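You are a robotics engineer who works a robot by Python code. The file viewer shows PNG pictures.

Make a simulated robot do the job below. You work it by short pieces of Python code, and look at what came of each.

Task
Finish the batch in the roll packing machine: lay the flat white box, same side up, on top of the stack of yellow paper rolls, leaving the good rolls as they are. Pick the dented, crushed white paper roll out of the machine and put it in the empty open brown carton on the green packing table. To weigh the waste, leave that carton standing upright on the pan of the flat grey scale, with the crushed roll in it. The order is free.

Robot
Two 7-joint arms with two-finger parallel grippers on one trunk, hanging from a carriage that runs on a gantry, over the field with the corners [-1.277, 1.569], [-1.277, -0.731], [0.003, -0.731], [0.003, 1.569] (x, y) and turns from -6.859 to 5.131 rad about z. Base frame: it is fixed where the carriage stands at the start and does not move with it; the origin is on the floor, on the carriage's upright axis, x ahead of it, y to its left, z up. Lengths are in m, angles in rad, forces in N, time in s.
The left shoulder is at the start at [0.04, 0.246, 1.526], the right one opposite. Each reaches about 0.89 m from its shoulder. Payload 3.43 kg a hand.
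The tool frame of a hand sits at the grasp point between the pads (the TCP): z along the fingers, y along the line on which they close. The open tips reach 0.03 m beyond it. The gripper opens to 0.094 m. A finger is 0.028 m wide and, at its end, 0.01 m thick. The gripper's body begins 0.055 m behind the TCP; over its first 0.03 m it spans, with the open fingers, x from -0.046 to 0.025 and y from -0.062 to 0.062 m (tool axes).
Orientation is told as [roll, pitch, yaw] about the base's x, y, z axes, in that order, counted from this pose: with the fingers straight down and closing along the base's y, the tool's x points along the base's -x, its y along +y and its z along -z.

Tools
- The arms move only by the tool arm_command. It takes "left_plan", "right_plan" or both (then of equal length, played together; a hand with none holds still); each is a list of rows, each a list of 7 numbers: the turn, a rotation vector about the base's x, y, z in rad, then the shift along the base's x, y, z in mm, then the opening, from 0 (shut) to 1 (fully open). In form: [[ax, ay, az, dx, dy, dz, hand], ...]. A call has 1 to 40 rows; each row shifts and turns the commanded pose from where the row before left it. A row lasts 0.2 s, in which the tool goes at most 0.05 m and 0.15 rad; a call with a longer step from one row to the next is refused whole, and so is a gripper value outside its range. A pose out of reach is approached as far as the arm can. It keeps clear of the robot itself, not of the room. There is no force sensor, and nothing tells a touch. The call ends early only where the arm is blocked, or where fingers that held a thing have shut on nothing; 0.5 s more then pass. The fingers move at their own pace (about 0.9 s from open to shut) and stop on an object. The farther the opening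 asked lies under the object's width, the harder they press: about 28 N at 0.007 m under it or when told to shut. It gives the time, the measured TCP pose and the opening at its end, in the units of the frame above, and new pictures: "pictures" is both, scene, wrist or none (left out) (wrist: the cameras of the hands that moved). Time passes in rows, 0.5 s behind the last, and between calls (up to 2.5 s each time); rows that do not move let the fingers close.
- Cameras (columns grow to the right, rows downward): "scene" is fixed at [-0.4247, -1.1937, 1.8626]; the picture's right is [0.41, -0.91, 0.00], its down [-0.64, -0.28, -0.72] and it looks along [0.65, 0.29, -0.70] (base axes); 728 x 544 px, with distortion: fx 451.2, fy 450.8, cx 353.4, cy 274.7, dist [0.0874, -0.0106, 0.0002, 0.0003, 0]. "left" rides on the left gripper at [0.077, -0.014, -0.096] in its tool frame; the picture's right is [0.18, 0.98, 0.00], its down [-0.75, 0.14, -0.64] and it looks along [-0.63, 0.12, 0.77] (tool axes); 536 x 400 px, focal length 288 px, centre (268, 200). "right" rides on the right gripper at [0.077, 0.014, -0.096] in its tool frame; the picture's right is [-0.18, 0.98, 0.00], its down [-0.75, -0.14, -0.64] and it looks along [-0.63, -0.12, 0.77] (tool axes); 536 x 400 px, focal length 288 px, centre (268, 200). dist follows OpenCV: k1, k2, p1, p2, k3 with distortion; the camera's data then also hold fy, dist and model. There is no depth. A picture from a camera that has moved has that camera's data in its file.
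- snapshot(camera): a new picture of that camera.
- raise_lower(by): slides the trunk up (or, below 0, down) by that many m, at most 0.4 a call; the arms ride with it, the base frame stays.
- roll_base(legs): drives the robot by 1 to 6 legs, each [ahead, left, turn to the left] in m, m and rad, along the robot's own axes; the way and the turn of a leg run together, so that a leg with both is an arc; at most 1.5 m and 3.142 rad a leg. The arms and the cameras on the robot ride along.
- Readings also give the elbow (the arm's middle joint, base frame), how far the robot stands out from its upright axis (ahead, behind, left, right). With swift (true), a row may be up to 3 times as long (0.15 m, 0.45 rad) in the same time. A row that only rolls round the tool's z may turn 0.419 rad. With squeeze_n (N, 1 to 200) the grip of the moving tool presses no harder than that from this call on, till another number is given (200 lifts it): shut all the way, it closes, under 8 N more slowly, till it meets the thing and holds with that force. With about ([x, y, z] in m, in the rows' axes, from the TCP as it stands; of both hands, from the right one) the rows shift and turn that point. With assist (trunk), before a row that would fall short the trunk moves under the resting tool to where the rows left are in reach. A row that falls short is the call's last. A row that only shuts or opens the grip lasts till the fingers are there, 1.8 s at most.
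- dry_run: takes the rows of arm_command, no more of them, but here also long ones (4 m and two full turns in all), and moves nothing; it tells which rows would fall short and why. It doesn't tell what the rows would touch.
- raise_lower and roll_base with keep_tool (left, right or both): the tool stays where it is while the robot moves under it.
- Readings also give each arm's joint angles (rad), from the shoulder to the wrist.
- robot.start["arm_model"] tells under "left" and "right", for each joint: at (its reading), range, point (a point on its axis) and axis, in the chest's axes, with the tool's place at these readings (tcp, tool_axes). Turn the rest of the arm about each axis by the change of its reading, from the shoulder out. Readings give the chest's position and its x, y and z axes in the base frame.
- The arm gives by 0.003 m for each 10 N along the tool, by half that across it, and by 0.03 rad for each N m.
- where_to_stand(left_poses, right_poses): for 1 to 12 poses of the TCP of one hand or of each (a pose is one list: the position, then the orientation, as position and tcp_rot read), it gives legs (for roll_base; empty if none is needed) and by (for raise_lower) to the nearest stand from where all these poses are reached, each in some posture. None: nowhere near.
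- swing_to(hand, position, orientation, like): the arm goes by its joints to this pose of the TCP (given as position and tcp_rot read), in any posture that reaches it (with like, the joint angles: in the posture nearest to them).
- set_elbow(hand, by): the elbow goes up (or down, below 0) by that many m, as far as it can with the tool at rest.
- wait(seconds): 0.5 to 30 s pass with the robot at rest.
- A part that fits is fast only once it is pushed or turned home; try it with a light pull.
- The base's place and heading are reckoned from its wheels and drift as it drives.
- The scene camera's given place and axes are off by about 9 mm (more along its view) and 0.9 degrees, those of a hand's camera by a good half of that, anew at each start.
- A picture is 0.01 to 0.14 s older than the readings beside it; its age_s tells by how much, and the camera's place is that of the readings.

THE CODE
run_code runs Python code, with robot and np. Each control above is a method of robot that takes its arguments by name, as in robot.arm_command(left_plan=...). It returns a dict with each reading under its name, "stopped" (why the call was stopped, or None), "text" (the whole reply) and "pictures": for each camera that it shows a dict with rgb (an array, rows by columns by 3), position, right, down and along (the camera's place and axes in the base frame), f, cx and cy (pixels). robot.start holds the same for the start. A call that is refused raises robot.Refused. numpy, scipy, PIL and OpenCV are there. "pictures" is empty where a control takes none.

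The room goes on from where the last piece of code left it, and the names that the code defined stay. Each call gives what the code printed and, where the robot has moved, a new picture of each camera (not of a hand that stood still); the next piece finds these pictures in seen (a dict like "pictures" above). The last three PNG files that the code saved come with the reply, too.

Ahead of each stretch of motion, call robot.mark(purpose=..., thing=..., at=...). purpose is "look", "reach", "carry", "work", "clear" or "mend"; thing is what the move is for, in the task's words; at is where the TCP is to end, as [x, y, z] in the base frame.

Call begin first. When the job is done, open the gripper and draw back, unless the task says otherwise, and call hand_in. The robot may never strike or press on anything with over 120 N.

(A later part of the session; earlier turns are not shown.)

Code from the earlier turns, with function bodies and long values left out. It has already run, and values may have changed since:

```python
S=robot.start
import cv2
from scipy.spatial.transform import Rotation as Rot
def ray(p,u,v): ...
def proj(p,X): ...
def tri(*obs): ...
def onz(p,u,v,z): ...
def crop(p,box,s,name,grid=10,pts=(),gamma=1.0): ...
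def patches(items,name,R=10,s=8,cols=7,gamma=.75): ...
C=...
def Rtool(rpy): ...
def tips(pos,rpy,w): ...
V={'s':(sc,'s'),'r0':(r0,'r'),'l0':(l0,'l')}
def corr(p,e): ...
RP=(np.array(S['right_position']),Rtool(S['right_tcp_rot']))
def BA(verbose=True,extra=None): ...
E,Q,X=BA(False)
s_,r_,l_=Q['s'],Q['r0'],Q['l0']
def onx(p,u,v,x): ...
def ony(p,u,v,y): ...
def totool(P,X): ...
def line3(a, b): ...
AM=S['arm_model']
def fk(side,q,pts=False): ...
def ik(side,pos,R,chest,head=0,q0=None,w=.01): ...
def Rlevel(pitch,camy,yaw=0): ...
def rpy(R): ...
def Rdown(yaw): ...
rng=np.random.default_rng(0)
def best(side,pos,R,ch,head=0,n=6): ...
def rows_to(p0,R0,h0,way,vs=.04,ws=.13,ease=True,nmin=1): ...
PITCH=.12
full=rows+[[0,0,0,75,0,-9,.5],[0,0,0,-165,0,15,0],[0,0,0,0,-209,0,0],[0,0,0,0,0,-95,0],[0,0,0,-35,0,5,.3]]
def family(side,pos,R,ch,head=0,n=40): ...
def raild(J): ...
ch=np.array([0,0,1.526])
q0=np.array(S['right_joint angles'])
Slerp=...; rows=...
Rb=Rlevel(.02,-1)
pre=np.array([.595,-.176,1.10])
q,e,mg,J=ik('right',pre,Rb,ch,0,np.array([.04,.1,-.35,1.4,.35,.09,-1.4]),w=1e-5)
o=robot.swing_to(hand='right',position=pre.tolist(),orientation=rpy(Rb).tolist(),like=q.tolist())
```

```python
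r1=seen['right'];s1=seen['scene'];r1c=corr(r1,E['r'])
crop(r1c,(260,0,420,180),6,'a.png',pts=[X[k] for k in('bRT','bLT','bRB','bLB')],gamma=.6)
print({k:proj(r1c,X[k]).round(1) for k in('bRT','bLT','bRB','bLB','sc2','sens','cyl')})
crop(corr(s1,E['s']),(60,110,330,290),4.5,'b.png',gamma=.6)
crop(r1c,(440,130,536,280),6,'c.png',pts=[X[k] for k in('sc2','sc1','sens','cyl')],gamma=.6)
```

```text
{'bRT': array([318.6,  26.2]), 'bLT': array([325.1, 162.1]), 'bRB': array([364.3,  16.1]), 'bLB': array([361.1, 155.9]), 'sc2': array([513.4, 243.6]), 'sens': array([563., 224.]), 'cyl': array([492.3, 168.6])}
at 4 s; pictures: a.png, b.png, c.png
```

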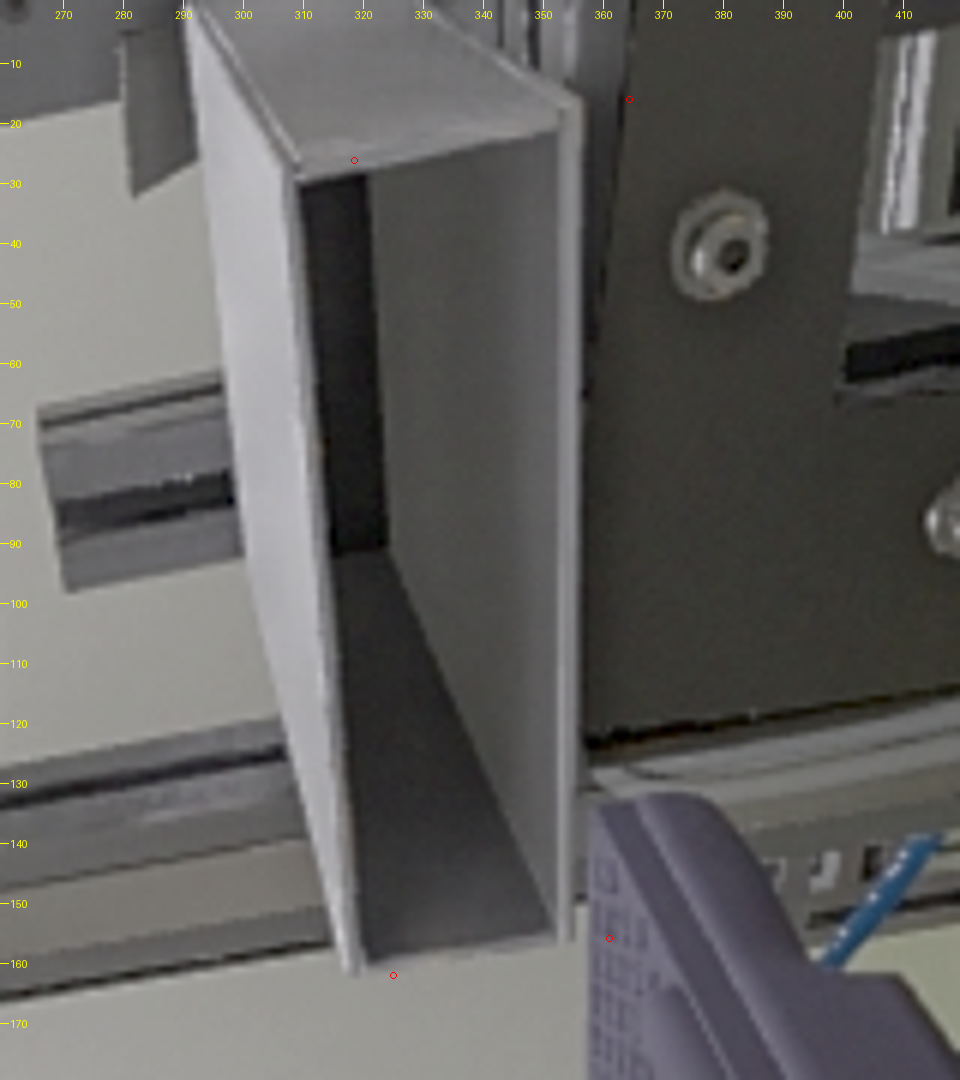

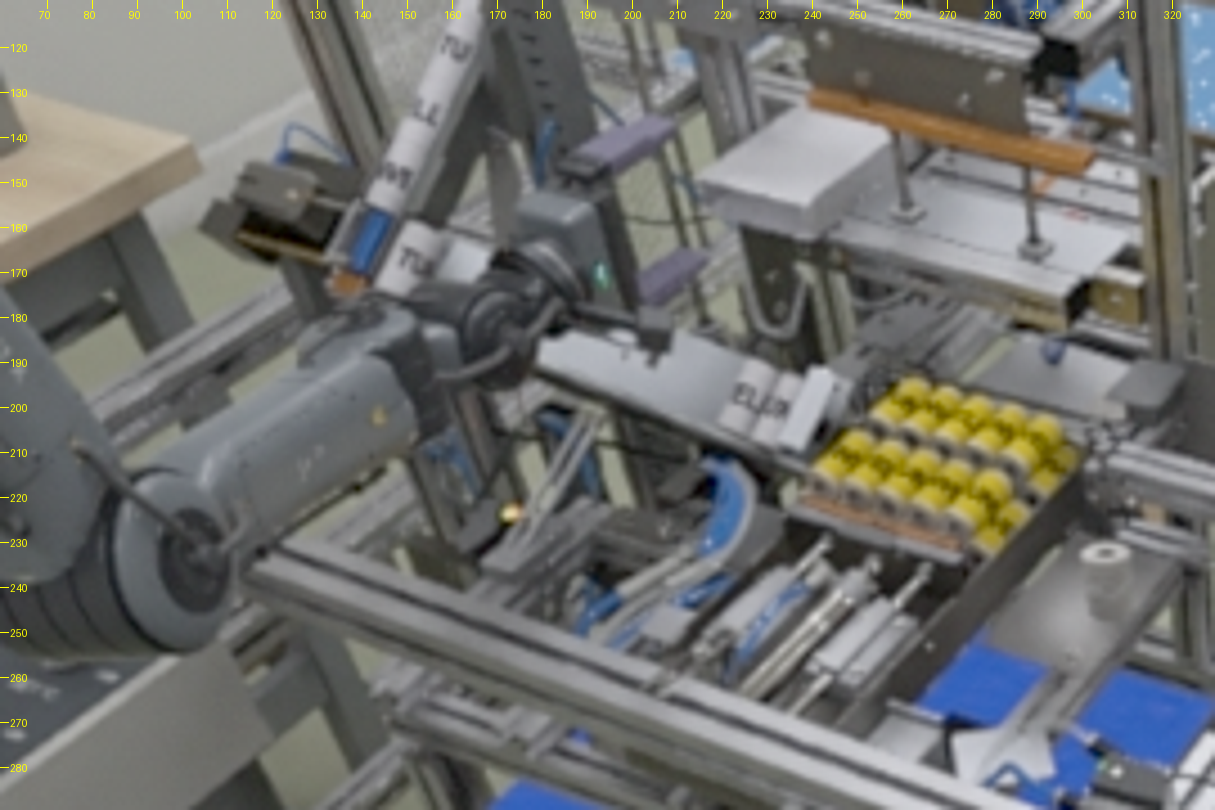

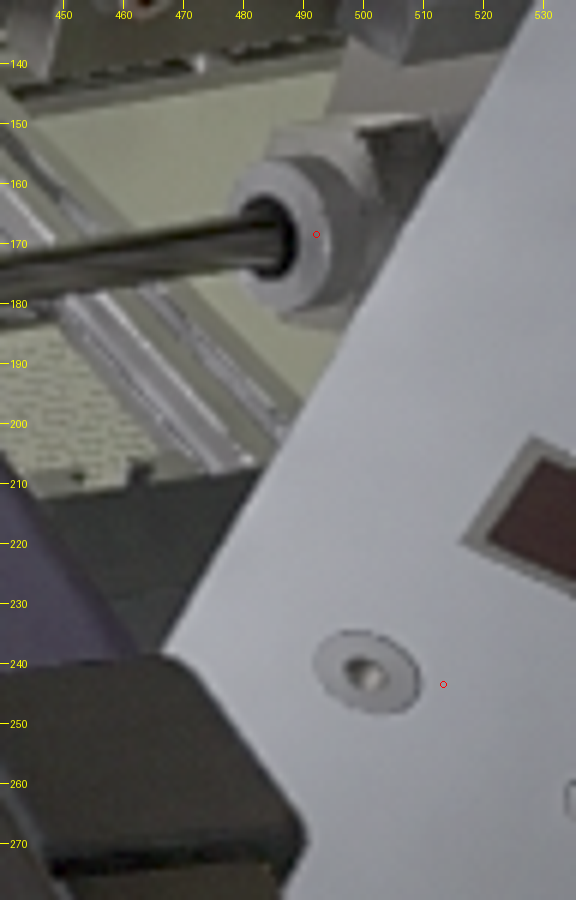

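```python
V['r1']=(r1,'r')
for k,uv in(('bRT',(307.7,28)),('bLT',(316.5,162)),('bRB',(355.5,17)),('bLB',(354.5,156.3)),('sc2',(500.3,241.5)),('cyl',(484.5,168.7))):C[k]['r1']=uv
RP1=(np.array(o['right_position']),Rtool(o['right_tcp_rot']))
E,Q,X=BA()
s_,r_,l_,r1c=Q['s'],Q['r0'],Q['l0'],Q['r1']
print('inner far corner',ony(r1c,324,90.5,X['bLB'][1]-.002))
print('far',onz(s_,236,133.5,X['bLT'][2]),onz(r_,492,257.5,X['bLT'][2]))
def meas():
    for a,b in(((272,226.3),(315.3,113.8)),((257,221.7),(348.7,108.3)),((242.5,217),(382.7,102)),((284.5,214),(318.3,151.2)),((270,209.8),(349,146.3))): print('hole',tri((s_,*a),(r_,*b)))
    print('far row far top',tri((s_,292,202),(r_,320,178)),'side profile',tri((s_,338,276),(r_,84,62)))
    print('chute stop',tri((s_,238,209.5),(r_,401.7,113)),tri((s_,244.5,192),(r_,402.5,150.5)),'foot',onz(s_,126,375,0.01))
meas()
```

```text
{'s': array([-0.0027,  0.0019,  0.0066,  0.0059, -0.0155, -0.0024]), 'r': array([-0.001 , -0.0042, -0.0087, -0.0031,  0.0075,  0.0014]), 'l': array([-0.004 ,  0.0033, -0.0053,  0.0016, -0.005 ,  0.0012])} 0.013310095294405147 0.028723537997037547 19.59503990452746
roll [ 0.57   -0.5472  0.9224] {'s': [-0.0, 0.0], 'r0': [-0.0, 0.0]}
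bRT [ 0.6985 -0.2255  1.0631] {'s': [-0.3, 0.1], 'r0': [0.5, 0.3], 'l0': [-0.4, 0.1], 'r1': [0.2, -0.0]}
bLT [ 0.6972 -0.1274  1.0652] {'s': [-0.4, -0.5], 'r0': [0.2, -0.1], 'l0': [-0.6, 0.3], 'r1': [0.3, 0.1]}
bRB [ 0.6979 -0.226   1.0343] {'s': [-0.0, 0.2], 'r0': [-0.4, 0.8], 'l0': [0.4, -0.5], 'r1': [-0.1, 0.0]}
bLB [ 0.6973 -0.127   1.0343] {'s': [-1.2, -0.2], 'r0': [-0.3, -0.7], 'l0': [0.1, 0.2], 'r1': [-0.2, -0.2]}
k1 [ 0.5622 -0.9503  0.8088] {'s': [0.0, -0.0], 'r0': [0.0, -0.0]}
k2 [ 0.5633 -1.1484  0.807 ] {'s': [-0.1, 0.1], 'r0': [-0.0, 0.1]}
k3 [ 0.7593 -1.1488  0.8059] {'s': [0.1, -0.2], 'r0': [0.0, -0.2]}
k4 [ 0.758  -0.9517  0.8069] {'s': [-0.1, 0.2], 'r0': [-0.0, 0.2]}
sens [ 0.5907 -0.1411  0.9685] {'s': [-0.1, 0.0], 'r0': [-0.0, 0.0]}
sc1 [ 0.5801 -0.1215  0.9702] {'s': [-0.0, -0.0], 'r0': [-0.0, 0.0]}
sc2 [ 0.597  -0.1231  0.981 ] {'s': [0.2, -0.1], 'r0': [-0.1, 0.3], 'r1': [0.0, 0.1]}
nutR [ 0.7568 -0.3938  1.0414] {'s': [0.3, -0.5], 'r0': [0.0, -0.3]}
nutL [ 0.7617 -0.276   1.0402] {'s': [0.3, -0.4], 'l0': [0.1, -0.2]}
red [ 0.8382 -0.3793  1.0177] {'s': [-0.2, 0.4], 'r0': [-0.0, 0.2]}
brass [ 0.7473 -0.4669  1.0147] {'s': [0.0, -0.0], 'r0': [0.0, -0.0]}
cyl [ 0.7393 -0.0567  0.8893] {'s': [0.2, -0.0], 'r0': [0.1, -0.3], 'l0': [0.1, -0.0], 'r1': [-0.1, -0.2]}
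led [0.5452 0.0181 0.7952] {'s': [1.0, 0.2], 'r0': [0.3, -0.1]}
pR [ 0.5123 -0.456   0.925 ] {'s': [-0.5, 0.3], 'r0': [-0.1, 0.2]}
[[0.0, 0.1], [0.6, 0.4], [-0.1, -0.2], [-0.3, -0.1], [0.3, 0.1], [0.7, 0.3], [-0.2, -0.2], [0.0, 0.1], [-0.2, -0.5], [-0.2, -0.3], [0.0, -0.0], [-1.1, -0.6], [-0.1, 0.6], [0.1, -0.2], [0.3, -0.1]]
inner far corner [ 0.846 -0.129  1.033]
far [ 0.8215 -0.1318  1.0652] [ 0.8433 -0.1296  1.0652]
hole (array([ 0.5365, -0.4422,  0.9371]), [0.0006, 0.0006])
hole (array([ 0.5372, -0.3835,  0.9371]), [0.0006, 0.0006])
hole (array([ 0.5361, -0.3265,  0.9394]), [0.0013, 0.0013])
hole (array([ 0.6163, -0.4418,  0.9334]), [0.0003, 0.0003])
hole (array([ 0.618 , -0.3821,  0.9317]), [0.0009, 0.0009])
far row far top (array([ 0.6678, -0.4441,  0.9513]), [0.0005, 0.0005]) side profile (array([ 0.3752, -0.7667,  0.9821]), [0.001, 0.001])
chute stop (array([ 0.5596, -0.2939,  0.9451]), [0.0009, 0.0009]) (array([ 0.6046, -0.3021,  0.9914]), [0.0016, 0.0016]) foot [0.2467 0.3201 0.01  ]
at 4 s; pictures: none, as the robot has not moved
```

```python
CMD={'p':pre.copy(),'R':Rb.copy(),'h':1.0}
def go(way,dry=False,kw={},**k):
    rows=rows_to(CMD['p'],CMD['R'],CMD['h'],way,**k)
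    if dry: print(len(rows),robot.dry_run(right_plan=rows)['text']);return
    o=robot.arm_command(right_plan=rows,**kw)
    CMD.update(p=np.array(way[-1][0],float),R=way[-1][1],h=way[-1][2])
    show(o);return o
def show(o):
    print({k:o.get(k) for k in('stopped','clock','right_position','right_tcp_rot','right_grip_width','right_joint angles','right_elbow','chest position','robot x, y, heading')})
o=go([((.658,-.177,1.063),Rb,.18)],vs=.018)
```

```text
{'stopped': None, 'clock': 6.1, 'right_position': [0.6578, -0.1781, 1.0636], 'right_tcp_rot': [-1.554, 0.001, 1.568], 'right_grip_width': 0.0165, 'right_joint angles': [0.222, 0.037, -0.356, 1.065, 0.351, 0.241, -1.361], 'right_elbow': [0.1422, -0.2503, 1.202], 'chest position': [-0.0006, -0.0007, 1.5257], 'robot x, y, heading': [-0.0046, 0.0009, 0.0]}
at 6 s; pictures: scene, right
```

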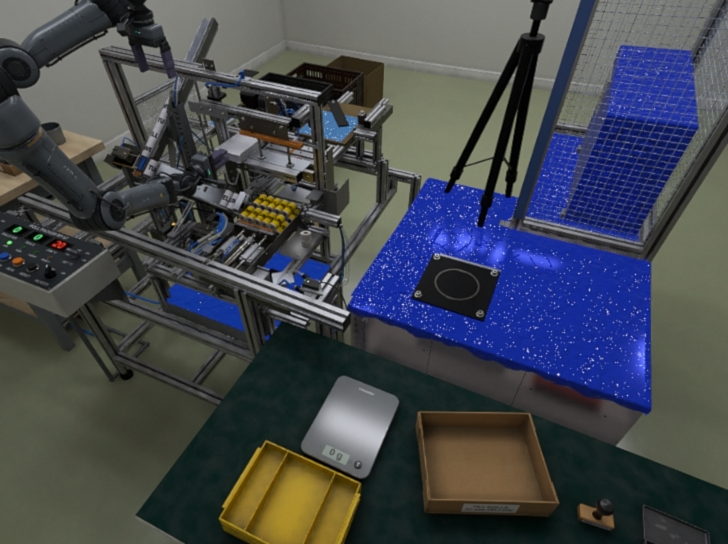

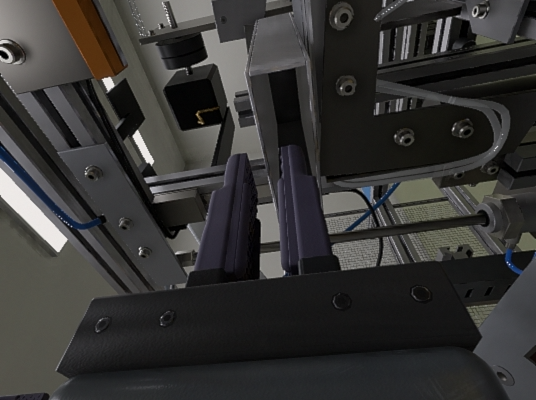

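```python
r2=seen['right'];r2c=corr(r2,E['r'])
RP2=(np.array(o['right_position']),Rtool(o['right_tcp_rot']))
ft=[RP2[0]+RP2[1]@np.array([.0133,y,.04]) for y in(-.0083,.0083,.0183)]
crop(r2c,(200,0,360,240),4.5,'a.png',pts=[X[k] for k in('bRT','bLT','bRB','bLB')]+ft,gamma=.6)
```

```text
at 6 s; pictures: a.png
```

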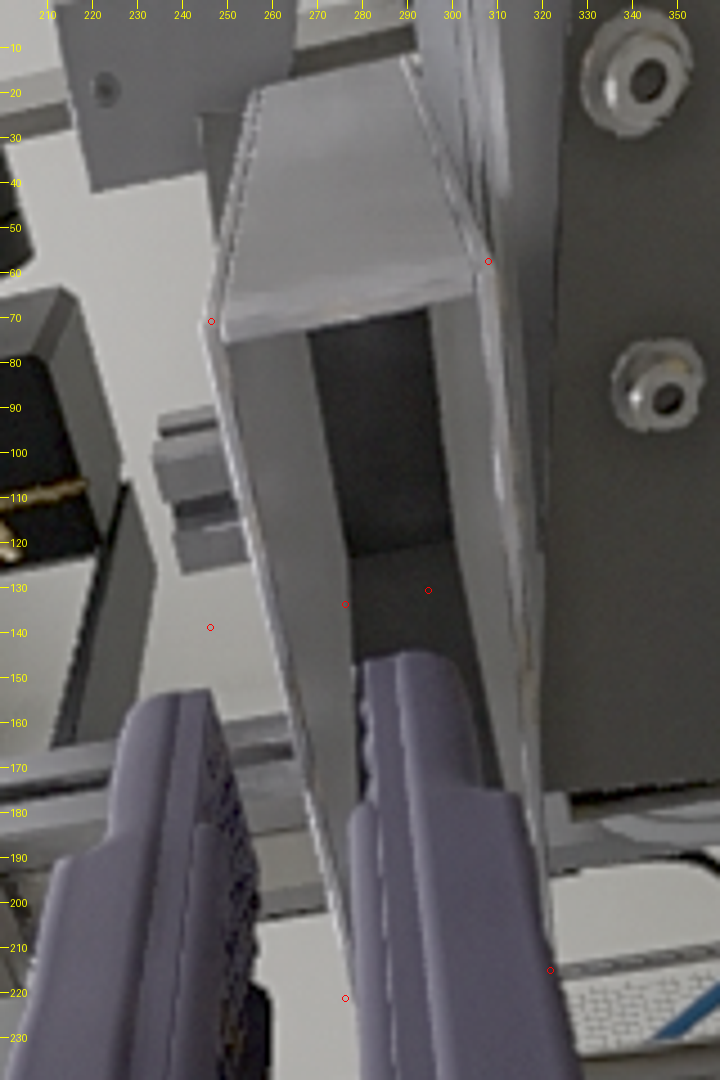

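```python
def shift(a,b,box):
    A=a['rgb'].mean(2)[box[1]:box[3],box[0]:box[2]].astype(np.float32);B=b['rgb'].mean(2)[box[1]-8:box[3]+8,box[0]-8:box[2]+8].astype(np.float32)
    r=cv2.matchTemplate(B,A,cv2.TM_CCOEFF_NORMED);_,m,_,l=cv2.minMaxLoc(r);return np.array(l)-8,m
la=robot.snapshot(camera='left')['pictures']['left']
o=go([((.676,-.177,1.0628),Rb,.18)],vs=.015,ease=False)
lb=robot.snapshot(camera='left')['pictures']['left']
d,m=shift(la,lb,(113,58,132,80));print(d,m)
if np.abs(d).max()<=1:
    o=go([((.707,-.177,1.0628),Rb,.18)],vs=.015)
    o=robot.arm_command(right_plan=[[0,0,0,0,0,0,0]]);CMD['h']=0;show(o)
lb=robot.snapshot(camera='left')['pictures']['left'];crop(lb,(60,0,260,170),4,'a.png',grid=20)
```

```text
{'stopped': None, 'clock': 6.9, 'right_position': [0.6765, -0.1765, 1.0628], 'right_tcp_rot': [-1.557, -0.001, 1.57], 'right_grip_width': 0.0165, 'right_joint angles': [0.283, 0.019, -0.349, 0.977, 0.342, 0.262, -1.353], 'right_elbow': [0.1661, -0.2411, 1.2078], 'chest position': [-0.0006, -0.0007, 1.5257], 'robot x, y, heading': [-0.0046, 0.0009, 0.0]}
[0 0] 0.9904908537864685
{'stopped': None, 'clock': 8.0, 'right_position': [0.7065, -0.1779, 1.0634], 'right_tcp_rot': [-1.557, 0.0, 1.57], 'right_grip_width': 0.0165, 'right_joint angles': [0.403, -0.012, -0.332, 0.796, 0.326, 0.318, -1.337], 'right_elbow': [0.2008, -0.2299, 1.2232], 'chest position': [-0.0004, -0.0007, 1.5257], 'robot x, y, heading': [-0.0046, 0.0009, 0.0]}
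{'stopped': None, 'clock': 8.7, 'right_position': [0.7069, -0.1776, 1.0647], 'right_tcp_rot': [-1.548, 0.002, 1.568], 'right_grip_width': 0.0062, 'right_joint angles': [0.4, -0.009, -0.335, 0.808, 0.325, 0.302, -1.339], 'right_elbow': [0.1982, -0.2318, 1.2273], 'chest position': [-0.0004, -0.0008, 1.5258], 'robot x, y, heading': [-0.0046, 0.0009, 0.0]}
at 9 s; pictures: scene, right, a.png
```

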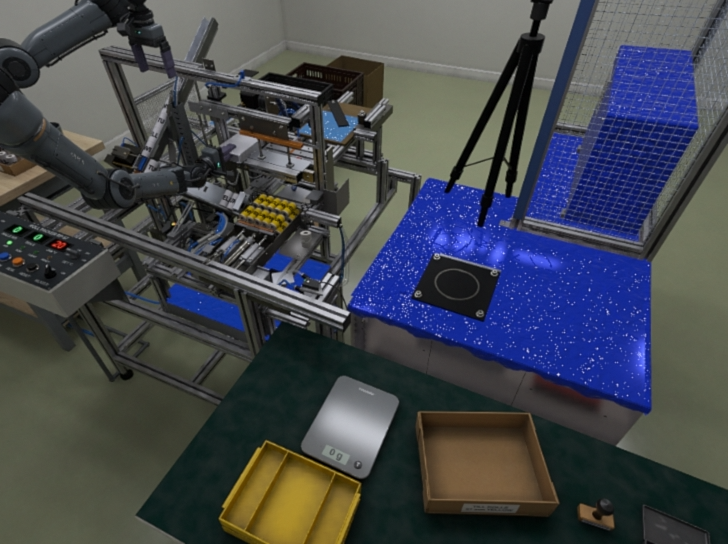

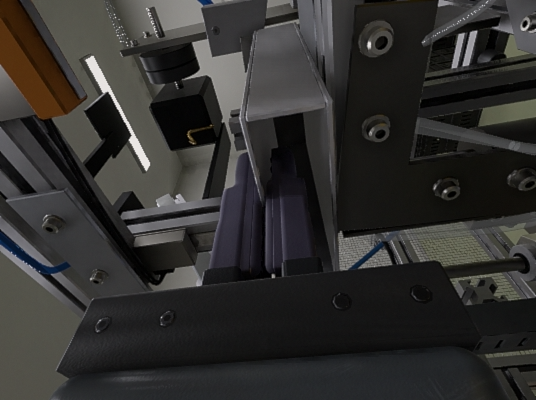

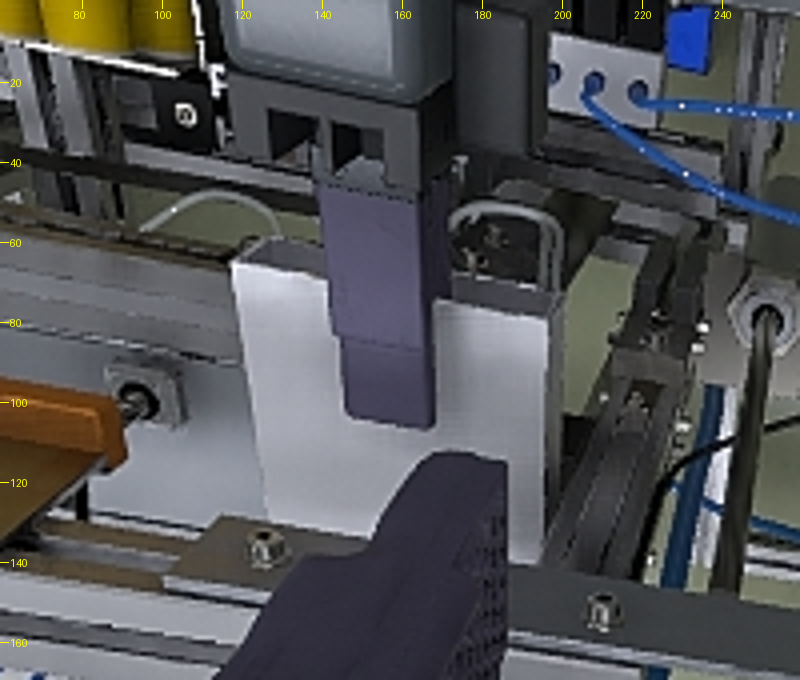

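```python
way=[((.695,-.177,1.08),Rb,0),((.575,-.187,1.087),Rlevel(.03,-1),0),((.545,-.29,1.082),Rlevel(.07,-1),0),((.54,-.38,1.068),Rlevel(.12,-1),0),((.54,-.387,1.035),Rlevel(.16,-1),0)]
rows=rows_to(CMD['p'],CMD['R'],0,way,vs=.03)
t=robot.dry_run(right_plan=rows)['text'];print(t)
if 'would fall short: row' not in t:
    robot.mark(purpose='carry',thing='flat white box',at=[.54,-.387,1.0])
    o=go(way,vs=.03)
    T,RR,J=fk('right',o['right_joint angles'],True);J=J+o['chest position'];print(J[3:].round(3),raild(J))
```

```text
every row is in reach
{'stopped': None, 'clock': 12.0, 'right_position': [0.5394, -0.3871, 1.035], 'right_tcp_rot': [-1.411, 0.004, 1.568], 'right_grip_width': 0.0062, 'right_joint angles': [-0.152, 0.454, -0.175, 1.407, 0.175, 0.152, -1.091], 'right_elbow': [0.0236, -0.3916, 1.2197], 'chest position': [-0.0006, -0.0008, 1.5264], 'robot x, y, heading': [-0.0046, 0.0009, 0.0]}
[[ 0.023 -0.391  1.218]
 [ 0.277 -0.382  1.088]
 [ 0.351 -0.387  1.066]
 [ 0.405 -0.387  1.057]] [0.107 0.105]
at 12 s; pictures: scene, right
```

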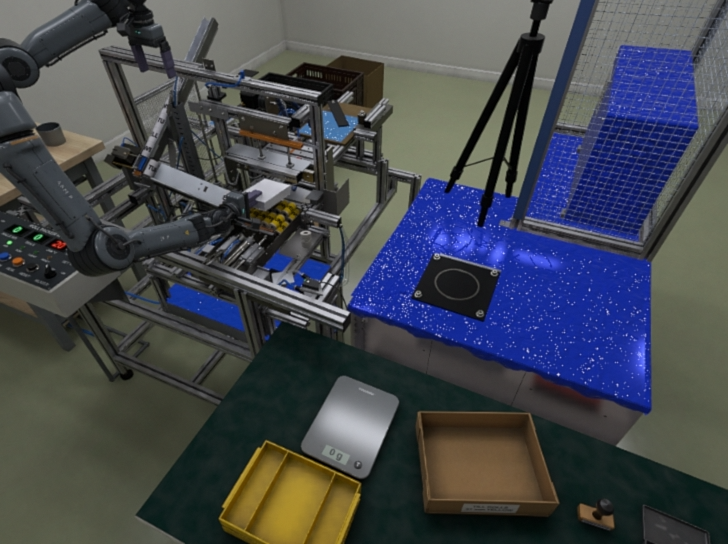

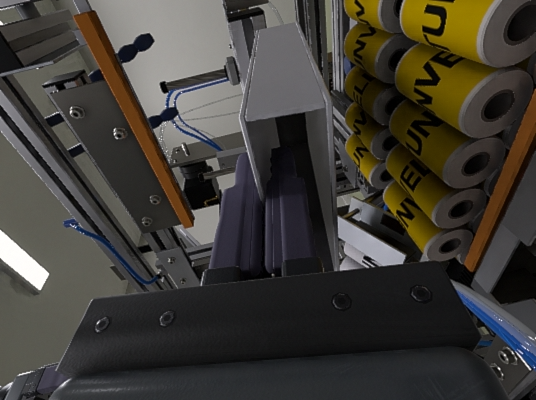

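```python
r3=seen['right'];s3=seen['scene'];V['r3']=(r3,'r')
RP3=(np.array(o['right_position']),Rtool(o['right_tcp_rot']))
for i,(b,c) in enumerate((((315.3,113.8),(520,23)),((331.7,110.8),(498,105)),((348.7,108.3),(476.5,164)),((365.3,105.3),(460.5,209.5)),((382.7,102),(448.5,246.5)))):C['h%d'%i]={'r0':b,'r3':c}
E,Q,X=BA(False);s_,r_,l_,r3c=Q['s'],Q['r0'],Q['l0'],Q['r3']
print(E);print({k:X[k].round(4) for k in X if k[0] in'hbr'})
print([(proj(r3c,X['h%d'%i])-C['h%d'%i]['r3']).round(1) for i in range(5)])
yR=RP3[0][1]-.0485
print('box right side corners',[ony(r3c,*uv,yR) for uv in((243,120),(331,102),(296,22),(255,30))])
def circ(c,r=.0148): return [np.array(c)+r*np.array([0,np.cos(a),np.sin(a)]) for a in np.linspace(0,2*np.pi,16,endpoint=False)]
pts=[]
for i in range(5):
    c=X['h%d'%i];pts+=circ(c)+[c]+circ(c+[.057,0,0])[2:7]+circ(c+[.13,0,0])[2:7]
crop(r3c,(230,0,536,290),4,'a.png',pts=pts,grid=20,gamma=.7)
crop(corr(s3,E['s']),(110,150,330,300),5.5,'b.png',gamma=.6)
```

```text
{'s': array([-0.00291262,  0.00203211,  0.00720663,  0.0054835 , -0.01591052,
       -0.00082564]), 'r': array([-0.00107867, -0.0041985 , -0.00849877, -0.00153792,  0.00751159,
        0.00275953]), 'l': array([-0.00389348,  0.00324473, -0.00511479,  0.00215741, -0.006066  ,
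        0.00133366])}
{'roll': array([ 0.5692, -0.547 ,  0.9221]), 'bRT': array([ 0.6982, -0.2257,  1.0631]), 'bLT': array([ 0.697 , -0.1278,  1.0652]), 'bRB': array([ 0.6975, -0.2262,  1.0343]), 'bLB': array([ 0.697 , -0.1274,  1.0344]), 'red': array([ 0.8373, -0.3795,  1.0174]), 'brass': array([ 0.7465, -0.467 ,  1.0143]), 'h0': array([ 0.5354, -0.442 ,  0.9373]), 'h1': array([ 0.5363, -0.4119,  0.9341]), 'h2': array([ 0.5375, -0.3821,  0.9338]), 'h3': array([ 0.5366, -0.3536,  0.9351]), 'h4': array([ 0.5359, -0.3241,  0.9356])}
[array([0., 0.]), array([-0., -0.]), array([-0., -0.]), array([-0. , -0.1]), array([-0. , -0.1])]
box right side corners [array([ 0.5269, -0.4356,  1.0368]), array([ 0.5241, -0.4356,  1.008 ]), array([ 0.6742, -0.4356,  0.9825]), array([ 0.6815, -0.4356,  1.0122])]
at 12 s; pictures: a.png, b.png
```

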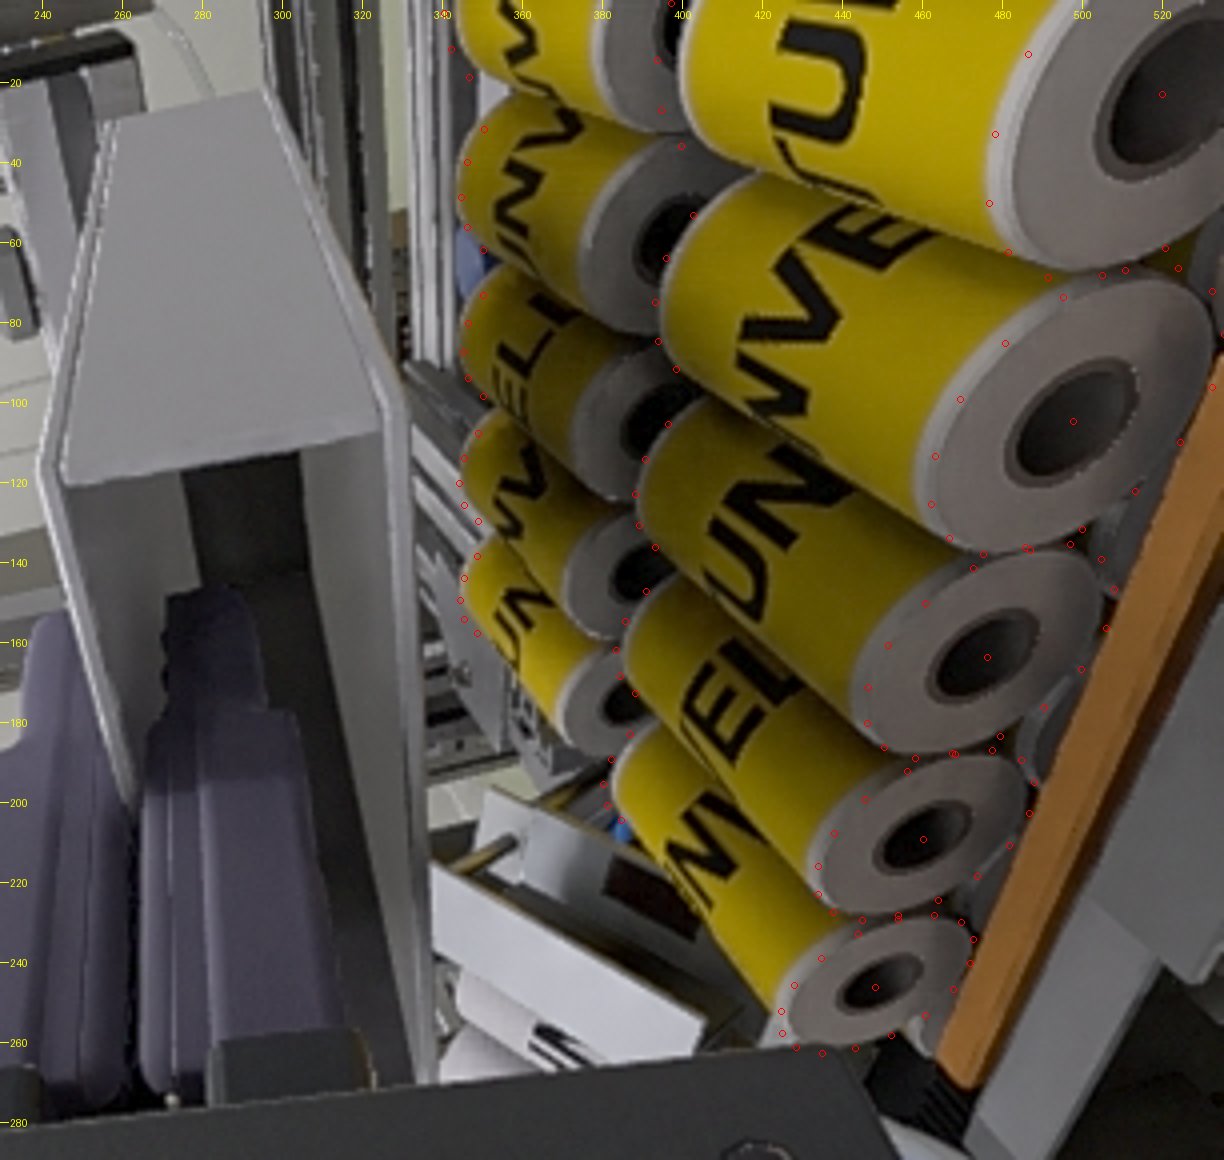

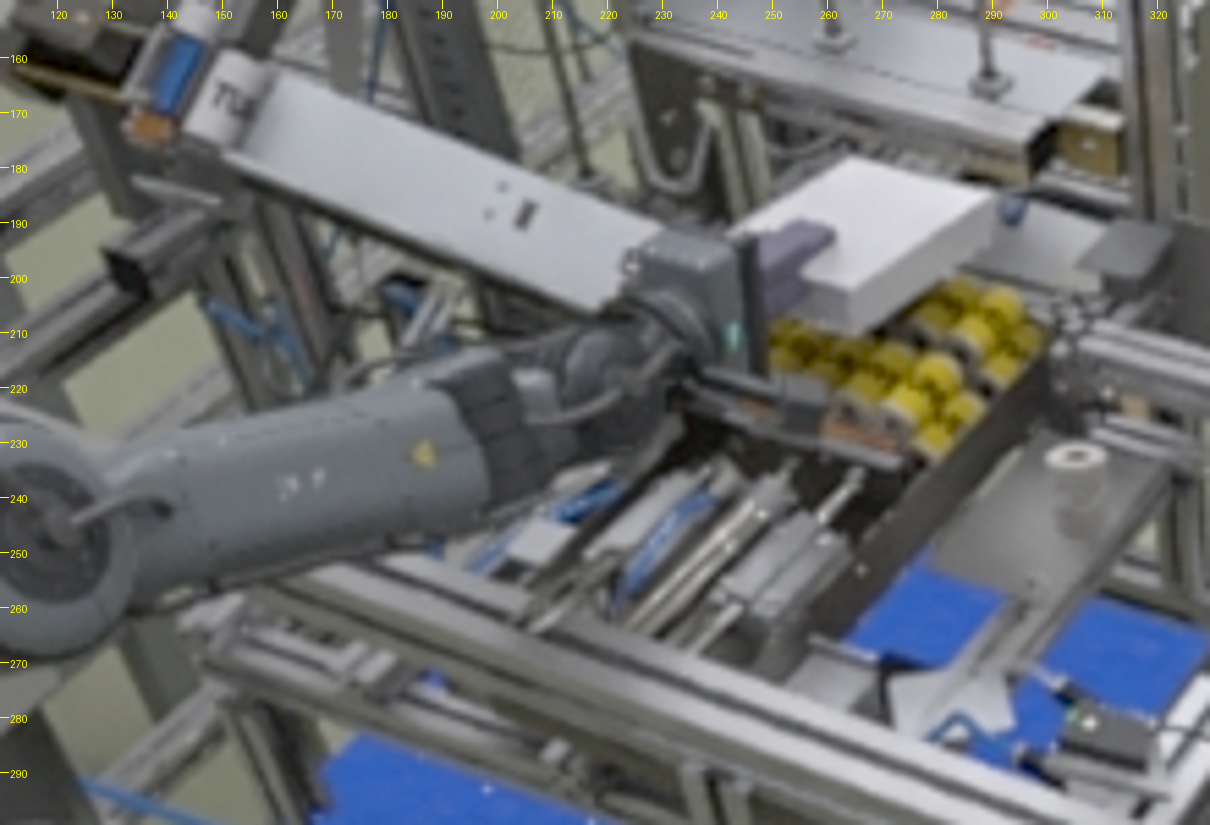

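```python
Rp=Rlevel(.14,-1)
o=go([((.539,-.384,.999),Rp,0)],vs=.012)
r4=robot.snapshot(camera='right')['pictures']['right'];r4c=corr(r4,E['r'])
yR=o['right_position'][1]-.0485
print('box right side corners',[ony(r4c,*uv,yR) for uv in((243,120),(331,102),(296,22),(255,30))])
crop(r4c,(200,0,480,290),3.5,'a.png',pts=pts,grid=20,gamma=.7)
if o['stopped'] is None and abs(o['right_position'][2]-.999)<.003:
    o=robot.arm_command(right_plan=[[0,0,0,0,0,0,.59]]);CMD['h']=.59;show(o)
```

```text
{'stopped': None, 'clock': 13.3, 'right_position': [0.5389, -0.3835, 0.9996], 'right_tcp_rot': [-1.436, 0.002, 1.57], 'right_grip_width': 0.0062, 'right_joint angles': [-0.093, 0.403, -0.204, 1.237, 0.194, 0.288, -1.105], 'right_elbow': [0.0404, -0.3747, 1.2105], 'chest position': [-0.0005, -0.0006, 1.5264], 'robot x, y, heading': [-0.0046, 0.0009, 0.0]}
box right side corners [array([ 0.5255, -0.432 ,  0.9998]), array([ 0.5234, -0.432 ,  0.9717]), array([ 0.6675, -0.432 ,  0.9506]), array([ 0.6741, -0.432 ,  0.9794])]
{'stopped': None, 'clock': 14.5, 'right_position': [0.5388, -0.3838, 0.9978], 'right_tcp_rot': [-1.436, 0.002, 1.57], 'right_grip_width': 0.0556, 'right_joint angles': [-0.093, 0.401, -0.204, 1.234, 0.195, 0.29, -1.105], 'right_elbow': [0.0405, -0.3728, 1.2099], 'chest position': [-0.0005, -0.0007, 1.5264], 'robot x, y, heading': [-0.0046, 0.0009, 0.0]}
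at 15 s; pictures: scene, right, a.png
```

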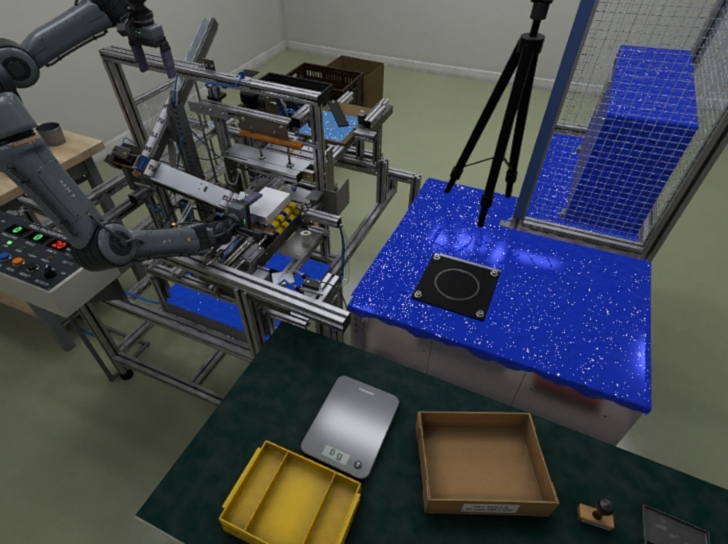

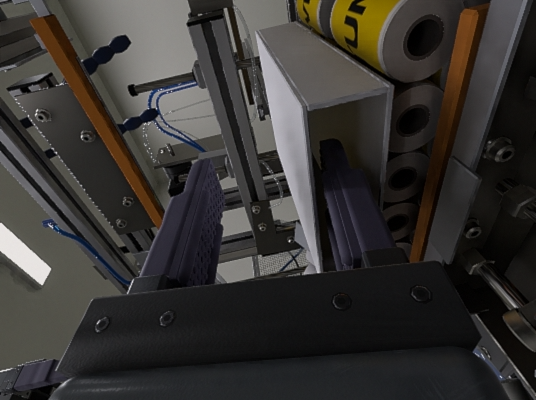

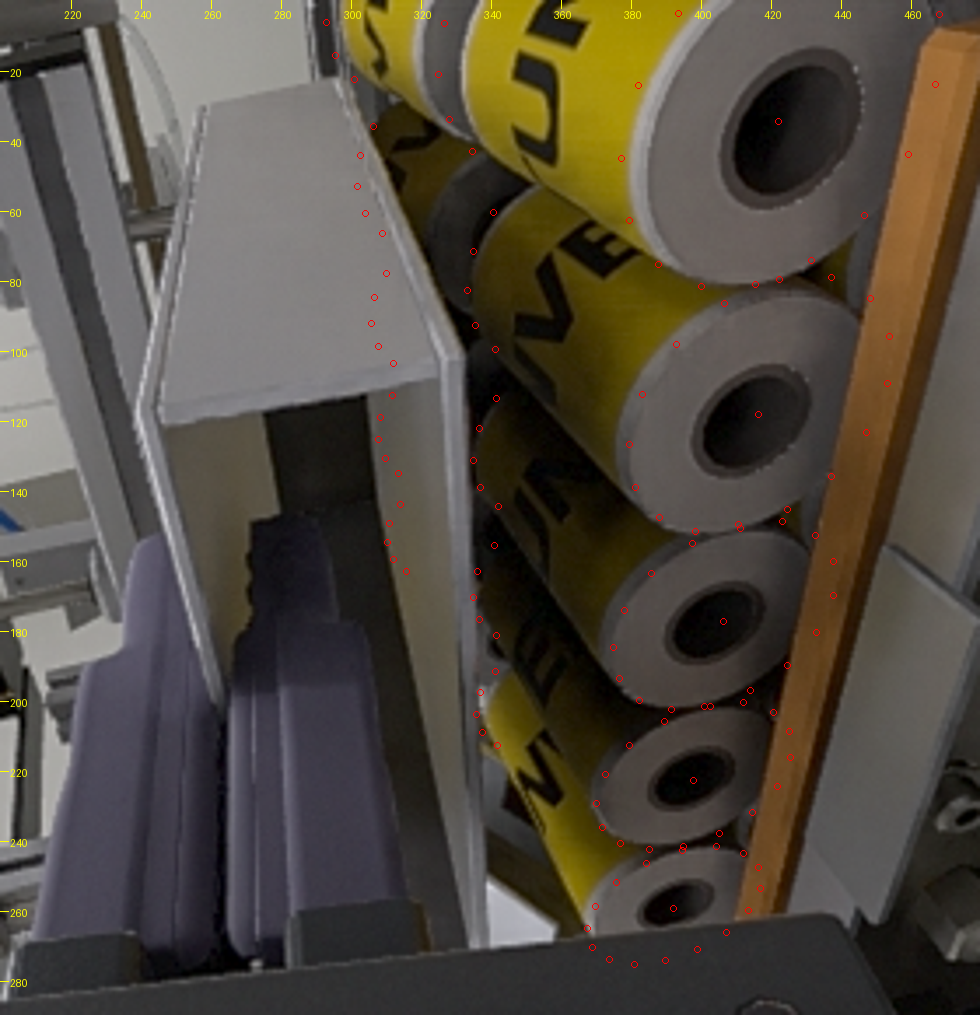

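```python
r5=seen['right'];r5c=corr(r5,E['r'])
print('box right side corners',[ony(r5c,*uv,-.432) for uv in((303.5,108),(393,85),(297,22),(256,30))])
crop(r5c,(230,0,480,290),4,'a.png',grid=20,gamma=.5)
tipv=np.array([0,.0278,.03]);tip=CMD['p']+CMD['R']@tipv;print(tip)
def byTip(dx,dz,pit):
    R=Rlevel(pit,-1);return (tip+[dx,0,dz]-R@tipv,R,.59)
wayA=[byTip(-.02,.0005,.19),byTip(-.042,.001,.28),byTip(-.058,.003,.36)]
Rr=Rdown(120)
sl=Slerp([0,1],Rot.from_matrix([wayA[-1][1],Rr]))
hov=np.array([.55,-.547,1.07])
wayB=[((.475,-.40,1.07),sl(.2).as_matrix(),.59),((.50,-.47,1.095),sl(.6).as_matrix(),.55),(hov,Rr,.52)]
print([w[0].round(3) for w in wayA])
go(wayA+wayB,dry=True)
q=np.array(o['right_joint angles'])
for p,R,_ in wayA+wayB:
    q,e,mg,J=ik('right',p,R,ch,0,q,w=1e-5);print(q.round(2),round(e,3),J[4].round(3),J[5].round(3),raild(J))
for by in(-.1,-.2,-.3,-.4,-.5,-.55):
    q,e,mg,J=ik('right',hov,Rr,np.array([0,by,1.526]),0,q,w=1e-3);print(by,q.round(2),round(e,3),J[3].round(2))
```

```text
box right side corners [array([ 0.5284, -0.432 ,  0.9786]), array([ 0.5297, -0.432 ,  0.9479]), array([ 0.6786, -0.432 ,  0.9472]), array([ 0.6858, -0.432 ,  0.9772])]
[ 0.56482718 -0.384       0.9672857 ]
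[array([ 0.521, -0.384,  1.001]), array([ 0.502, -0.384,  1.003]), array([ 0.489, -0.384,  1.007])]
13 every row is in reach
[-0.15  0.48 -0.28  1.33  0.26  0.19 -1.03] 0.0 [ 0.261 -0.376  1.064] [ 0.334 -0.384  1.037] [0.082 0.075]
[-0.21  0.57 -0.33  1.45  0.29  0.06 -0.96] 0.0 [ 0.245 -0.382  1.081] [ 0.319 -0.384  1.056] [0.099 0.087]
[-0.24  0.65 -0.37  1.54  0.3  -0.06 -0.9 ] 0.0 [ 0.236 -0.387  1.098] [ 0.311 -0.384  1.074] [0.116 0.101]
[-0.32  0.95 -0.27  1.83  0.01 -0.38 -0.7 ] 0.0 [ 0.25  -0.438  1.203] [ 0.318 -0.41   1.177] [0.221 0.202]
[ 0.12  1.02 -0.21  1.59 -0.97 -0.44 -0.5 ] 0.0 [ 0.375 -0.523  1.32 ] [ 0.412 -0.485  1.263] [0.347 0.317]
[ 1.15  0.68 -1.23  0.35 -1.29 -0.17 -0.93] 0.0 [ 0.545 -0.559  1.337] [ 0.55  -0.547  1.26 ] [0.427 0.398]
-0.1 [ 1.13  0.79 -1.36  0.92 -1.29 -0.17 -0.45] 0.0 [ 0.28 -0.56  1.42]
-0.2 [ 1.16  0.71 -1.45  1.12 -1.29 -0.21 -0.17] 0.0 [ 0.3  -0.64  1.42]
-0.3 [ 1.25  0.56 -1.63  1.19 -1.26 -0.17  0.09] 0.0 [ 0.33 -0.7   1.43]
-0.4 [ 1.3   0.34 -1.73  1.14 -1.24 -0.13  0.27] 0.0 [ 0.36 -0.73  1.43]
-0.5 [ 1.33  0.08 -1.81  0.96 -1.22 -0.06  0.38] 0.0 [ 0.37 -0.74  1.44]
-0.55 [ 1.32 -0.08 -1.83  0.79 -1.23 -0.02  0.38] 0.0 [ 0.36 -0.74  1.43]
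at 16 s; pictures: scene, a.png
```

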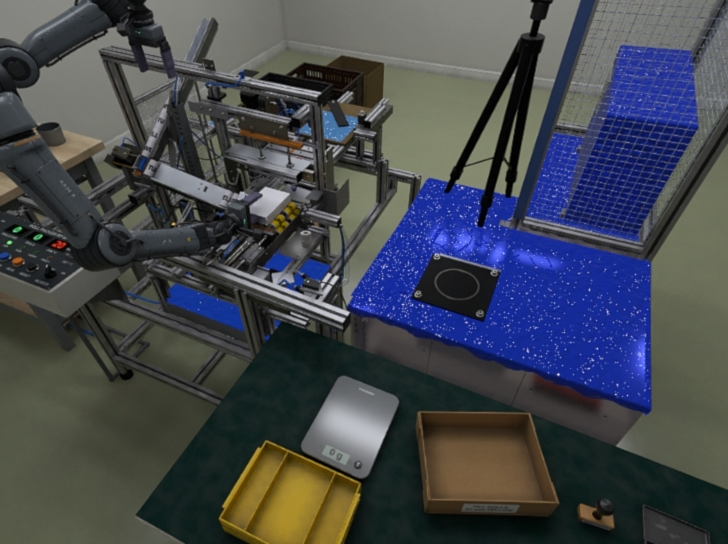

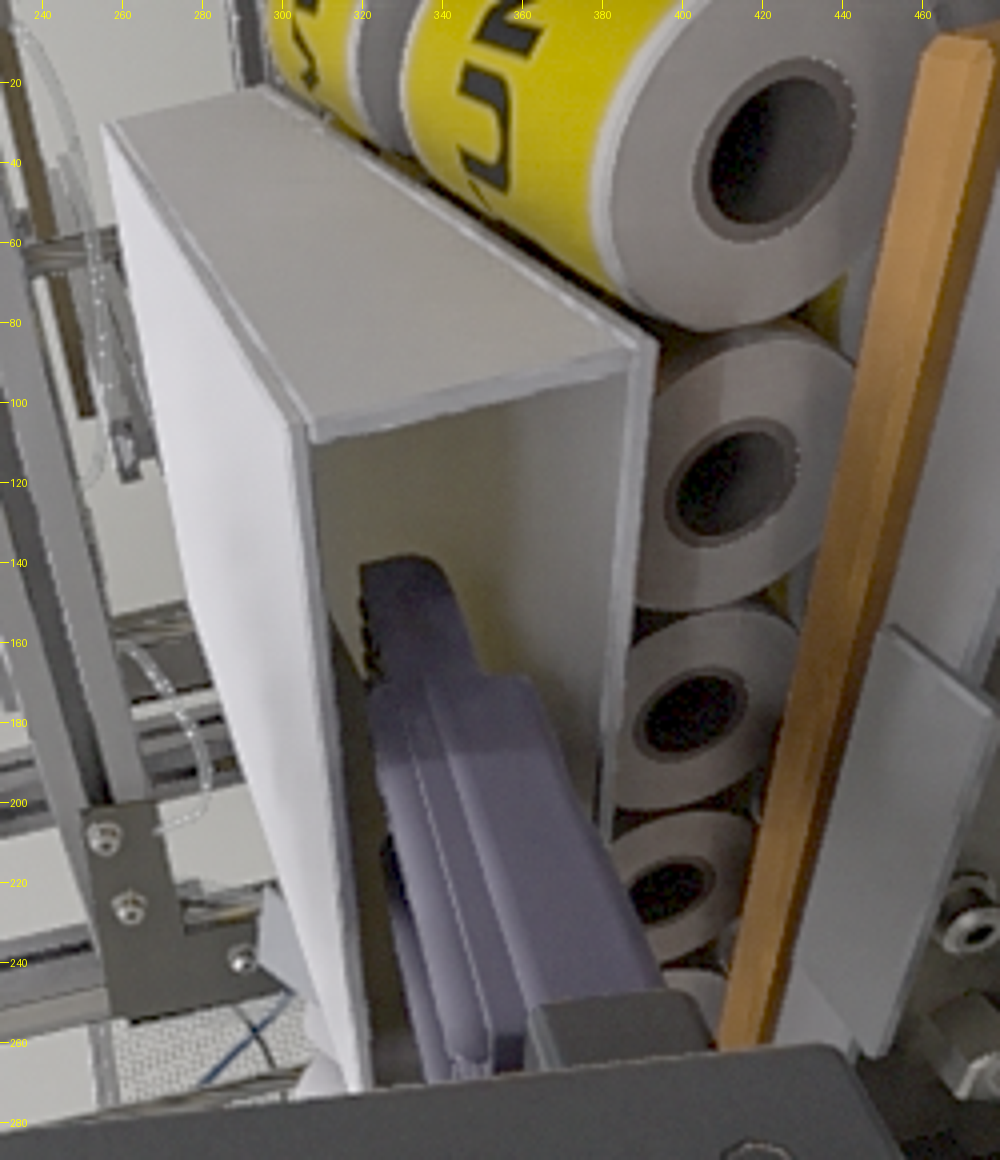

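```python
wayA=[byTip(-.02,0,.18),byTip(-.042,0,.27),byTip(-.058,.002,.35)]
sl=Slerp([0,1],Rot.from_matrix([wayA[-1][1],Rr]))
hov=np.array([.535,-.547,1.075])
wayB=[((.475,-.40,1.065),sl(.2).as_matrix(),.59),((.495,-.47,1.09),sl(.6).as_matrix(),.55),(hov,Rr,.52)]
robot.mark(purpose='clear',thing='flat white box',at=wayA[-1][0].round(3).tolist())
o=go(wayA,vs=.016,ws=.07,kw={'pictures':'wrist'})
crop(o['pictures']['right'],(0,0,536,400),1.5,'a.png',grid=0)
if o['stopped'] is None:
    robot.mark(purpose='reach',thing='crushed white paper roll',at=[.569,-.547,.905])
    o=go(wayB)
p0,d=line3((s_,(145,155),(168,98)),(l_,(385,12),(346,245)))
print('tube',[(p0+d*(x-p0[0])/d[0]).round(3) for x in(.6,.65,.7,.75)])
```

```text
{'stopped': None, 'clock': 17.0, 'right_position': [0.4874, -0.3833, 1.0059], 'right_tcp_rot': [-1.224, -0.002, 1.565], 'right_grip_width': 0.0556, 'right_joint angles': [-0.286, 0.49, -0.152, 1.538, 0.126, -0.023, -1.073], 'right_elbow': [-0.0156, -0.4033, 1.2269], 'chest position': [-0.0005, -0.0007, 1.5261], 'robot x, y, heading': [-0.0046, 0.0009, 0.0]}
{'stopped': None, 'clock': 19.9, 'right_position': [0.5348, -0.5456, 1.0747], 'right_tcp_rot': [-0.003, -0.004, 2.093], 'right_grip_width': 0.0493, 'right_joint angles': [0.929, 0.74, -0.592, 0.538, -1.375, -0.644, -1.025], 'right_elbow': [0.263, -0.4636, 1.3908], 'chest position': [-0.0005, -0.0007, 1.5262], 'robot x, y, heading': [-0.0046, 0.0009, 0.0]}
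tube [array([0.6  , 0.09 , 1.049]), array([0.65 , 0.09 , 1.087]), array([0.7  , 0.09 , 1.124]), array([0.75 , 0.089, 1.162])]
at 20 s; pictures: scene, right, a.png
```

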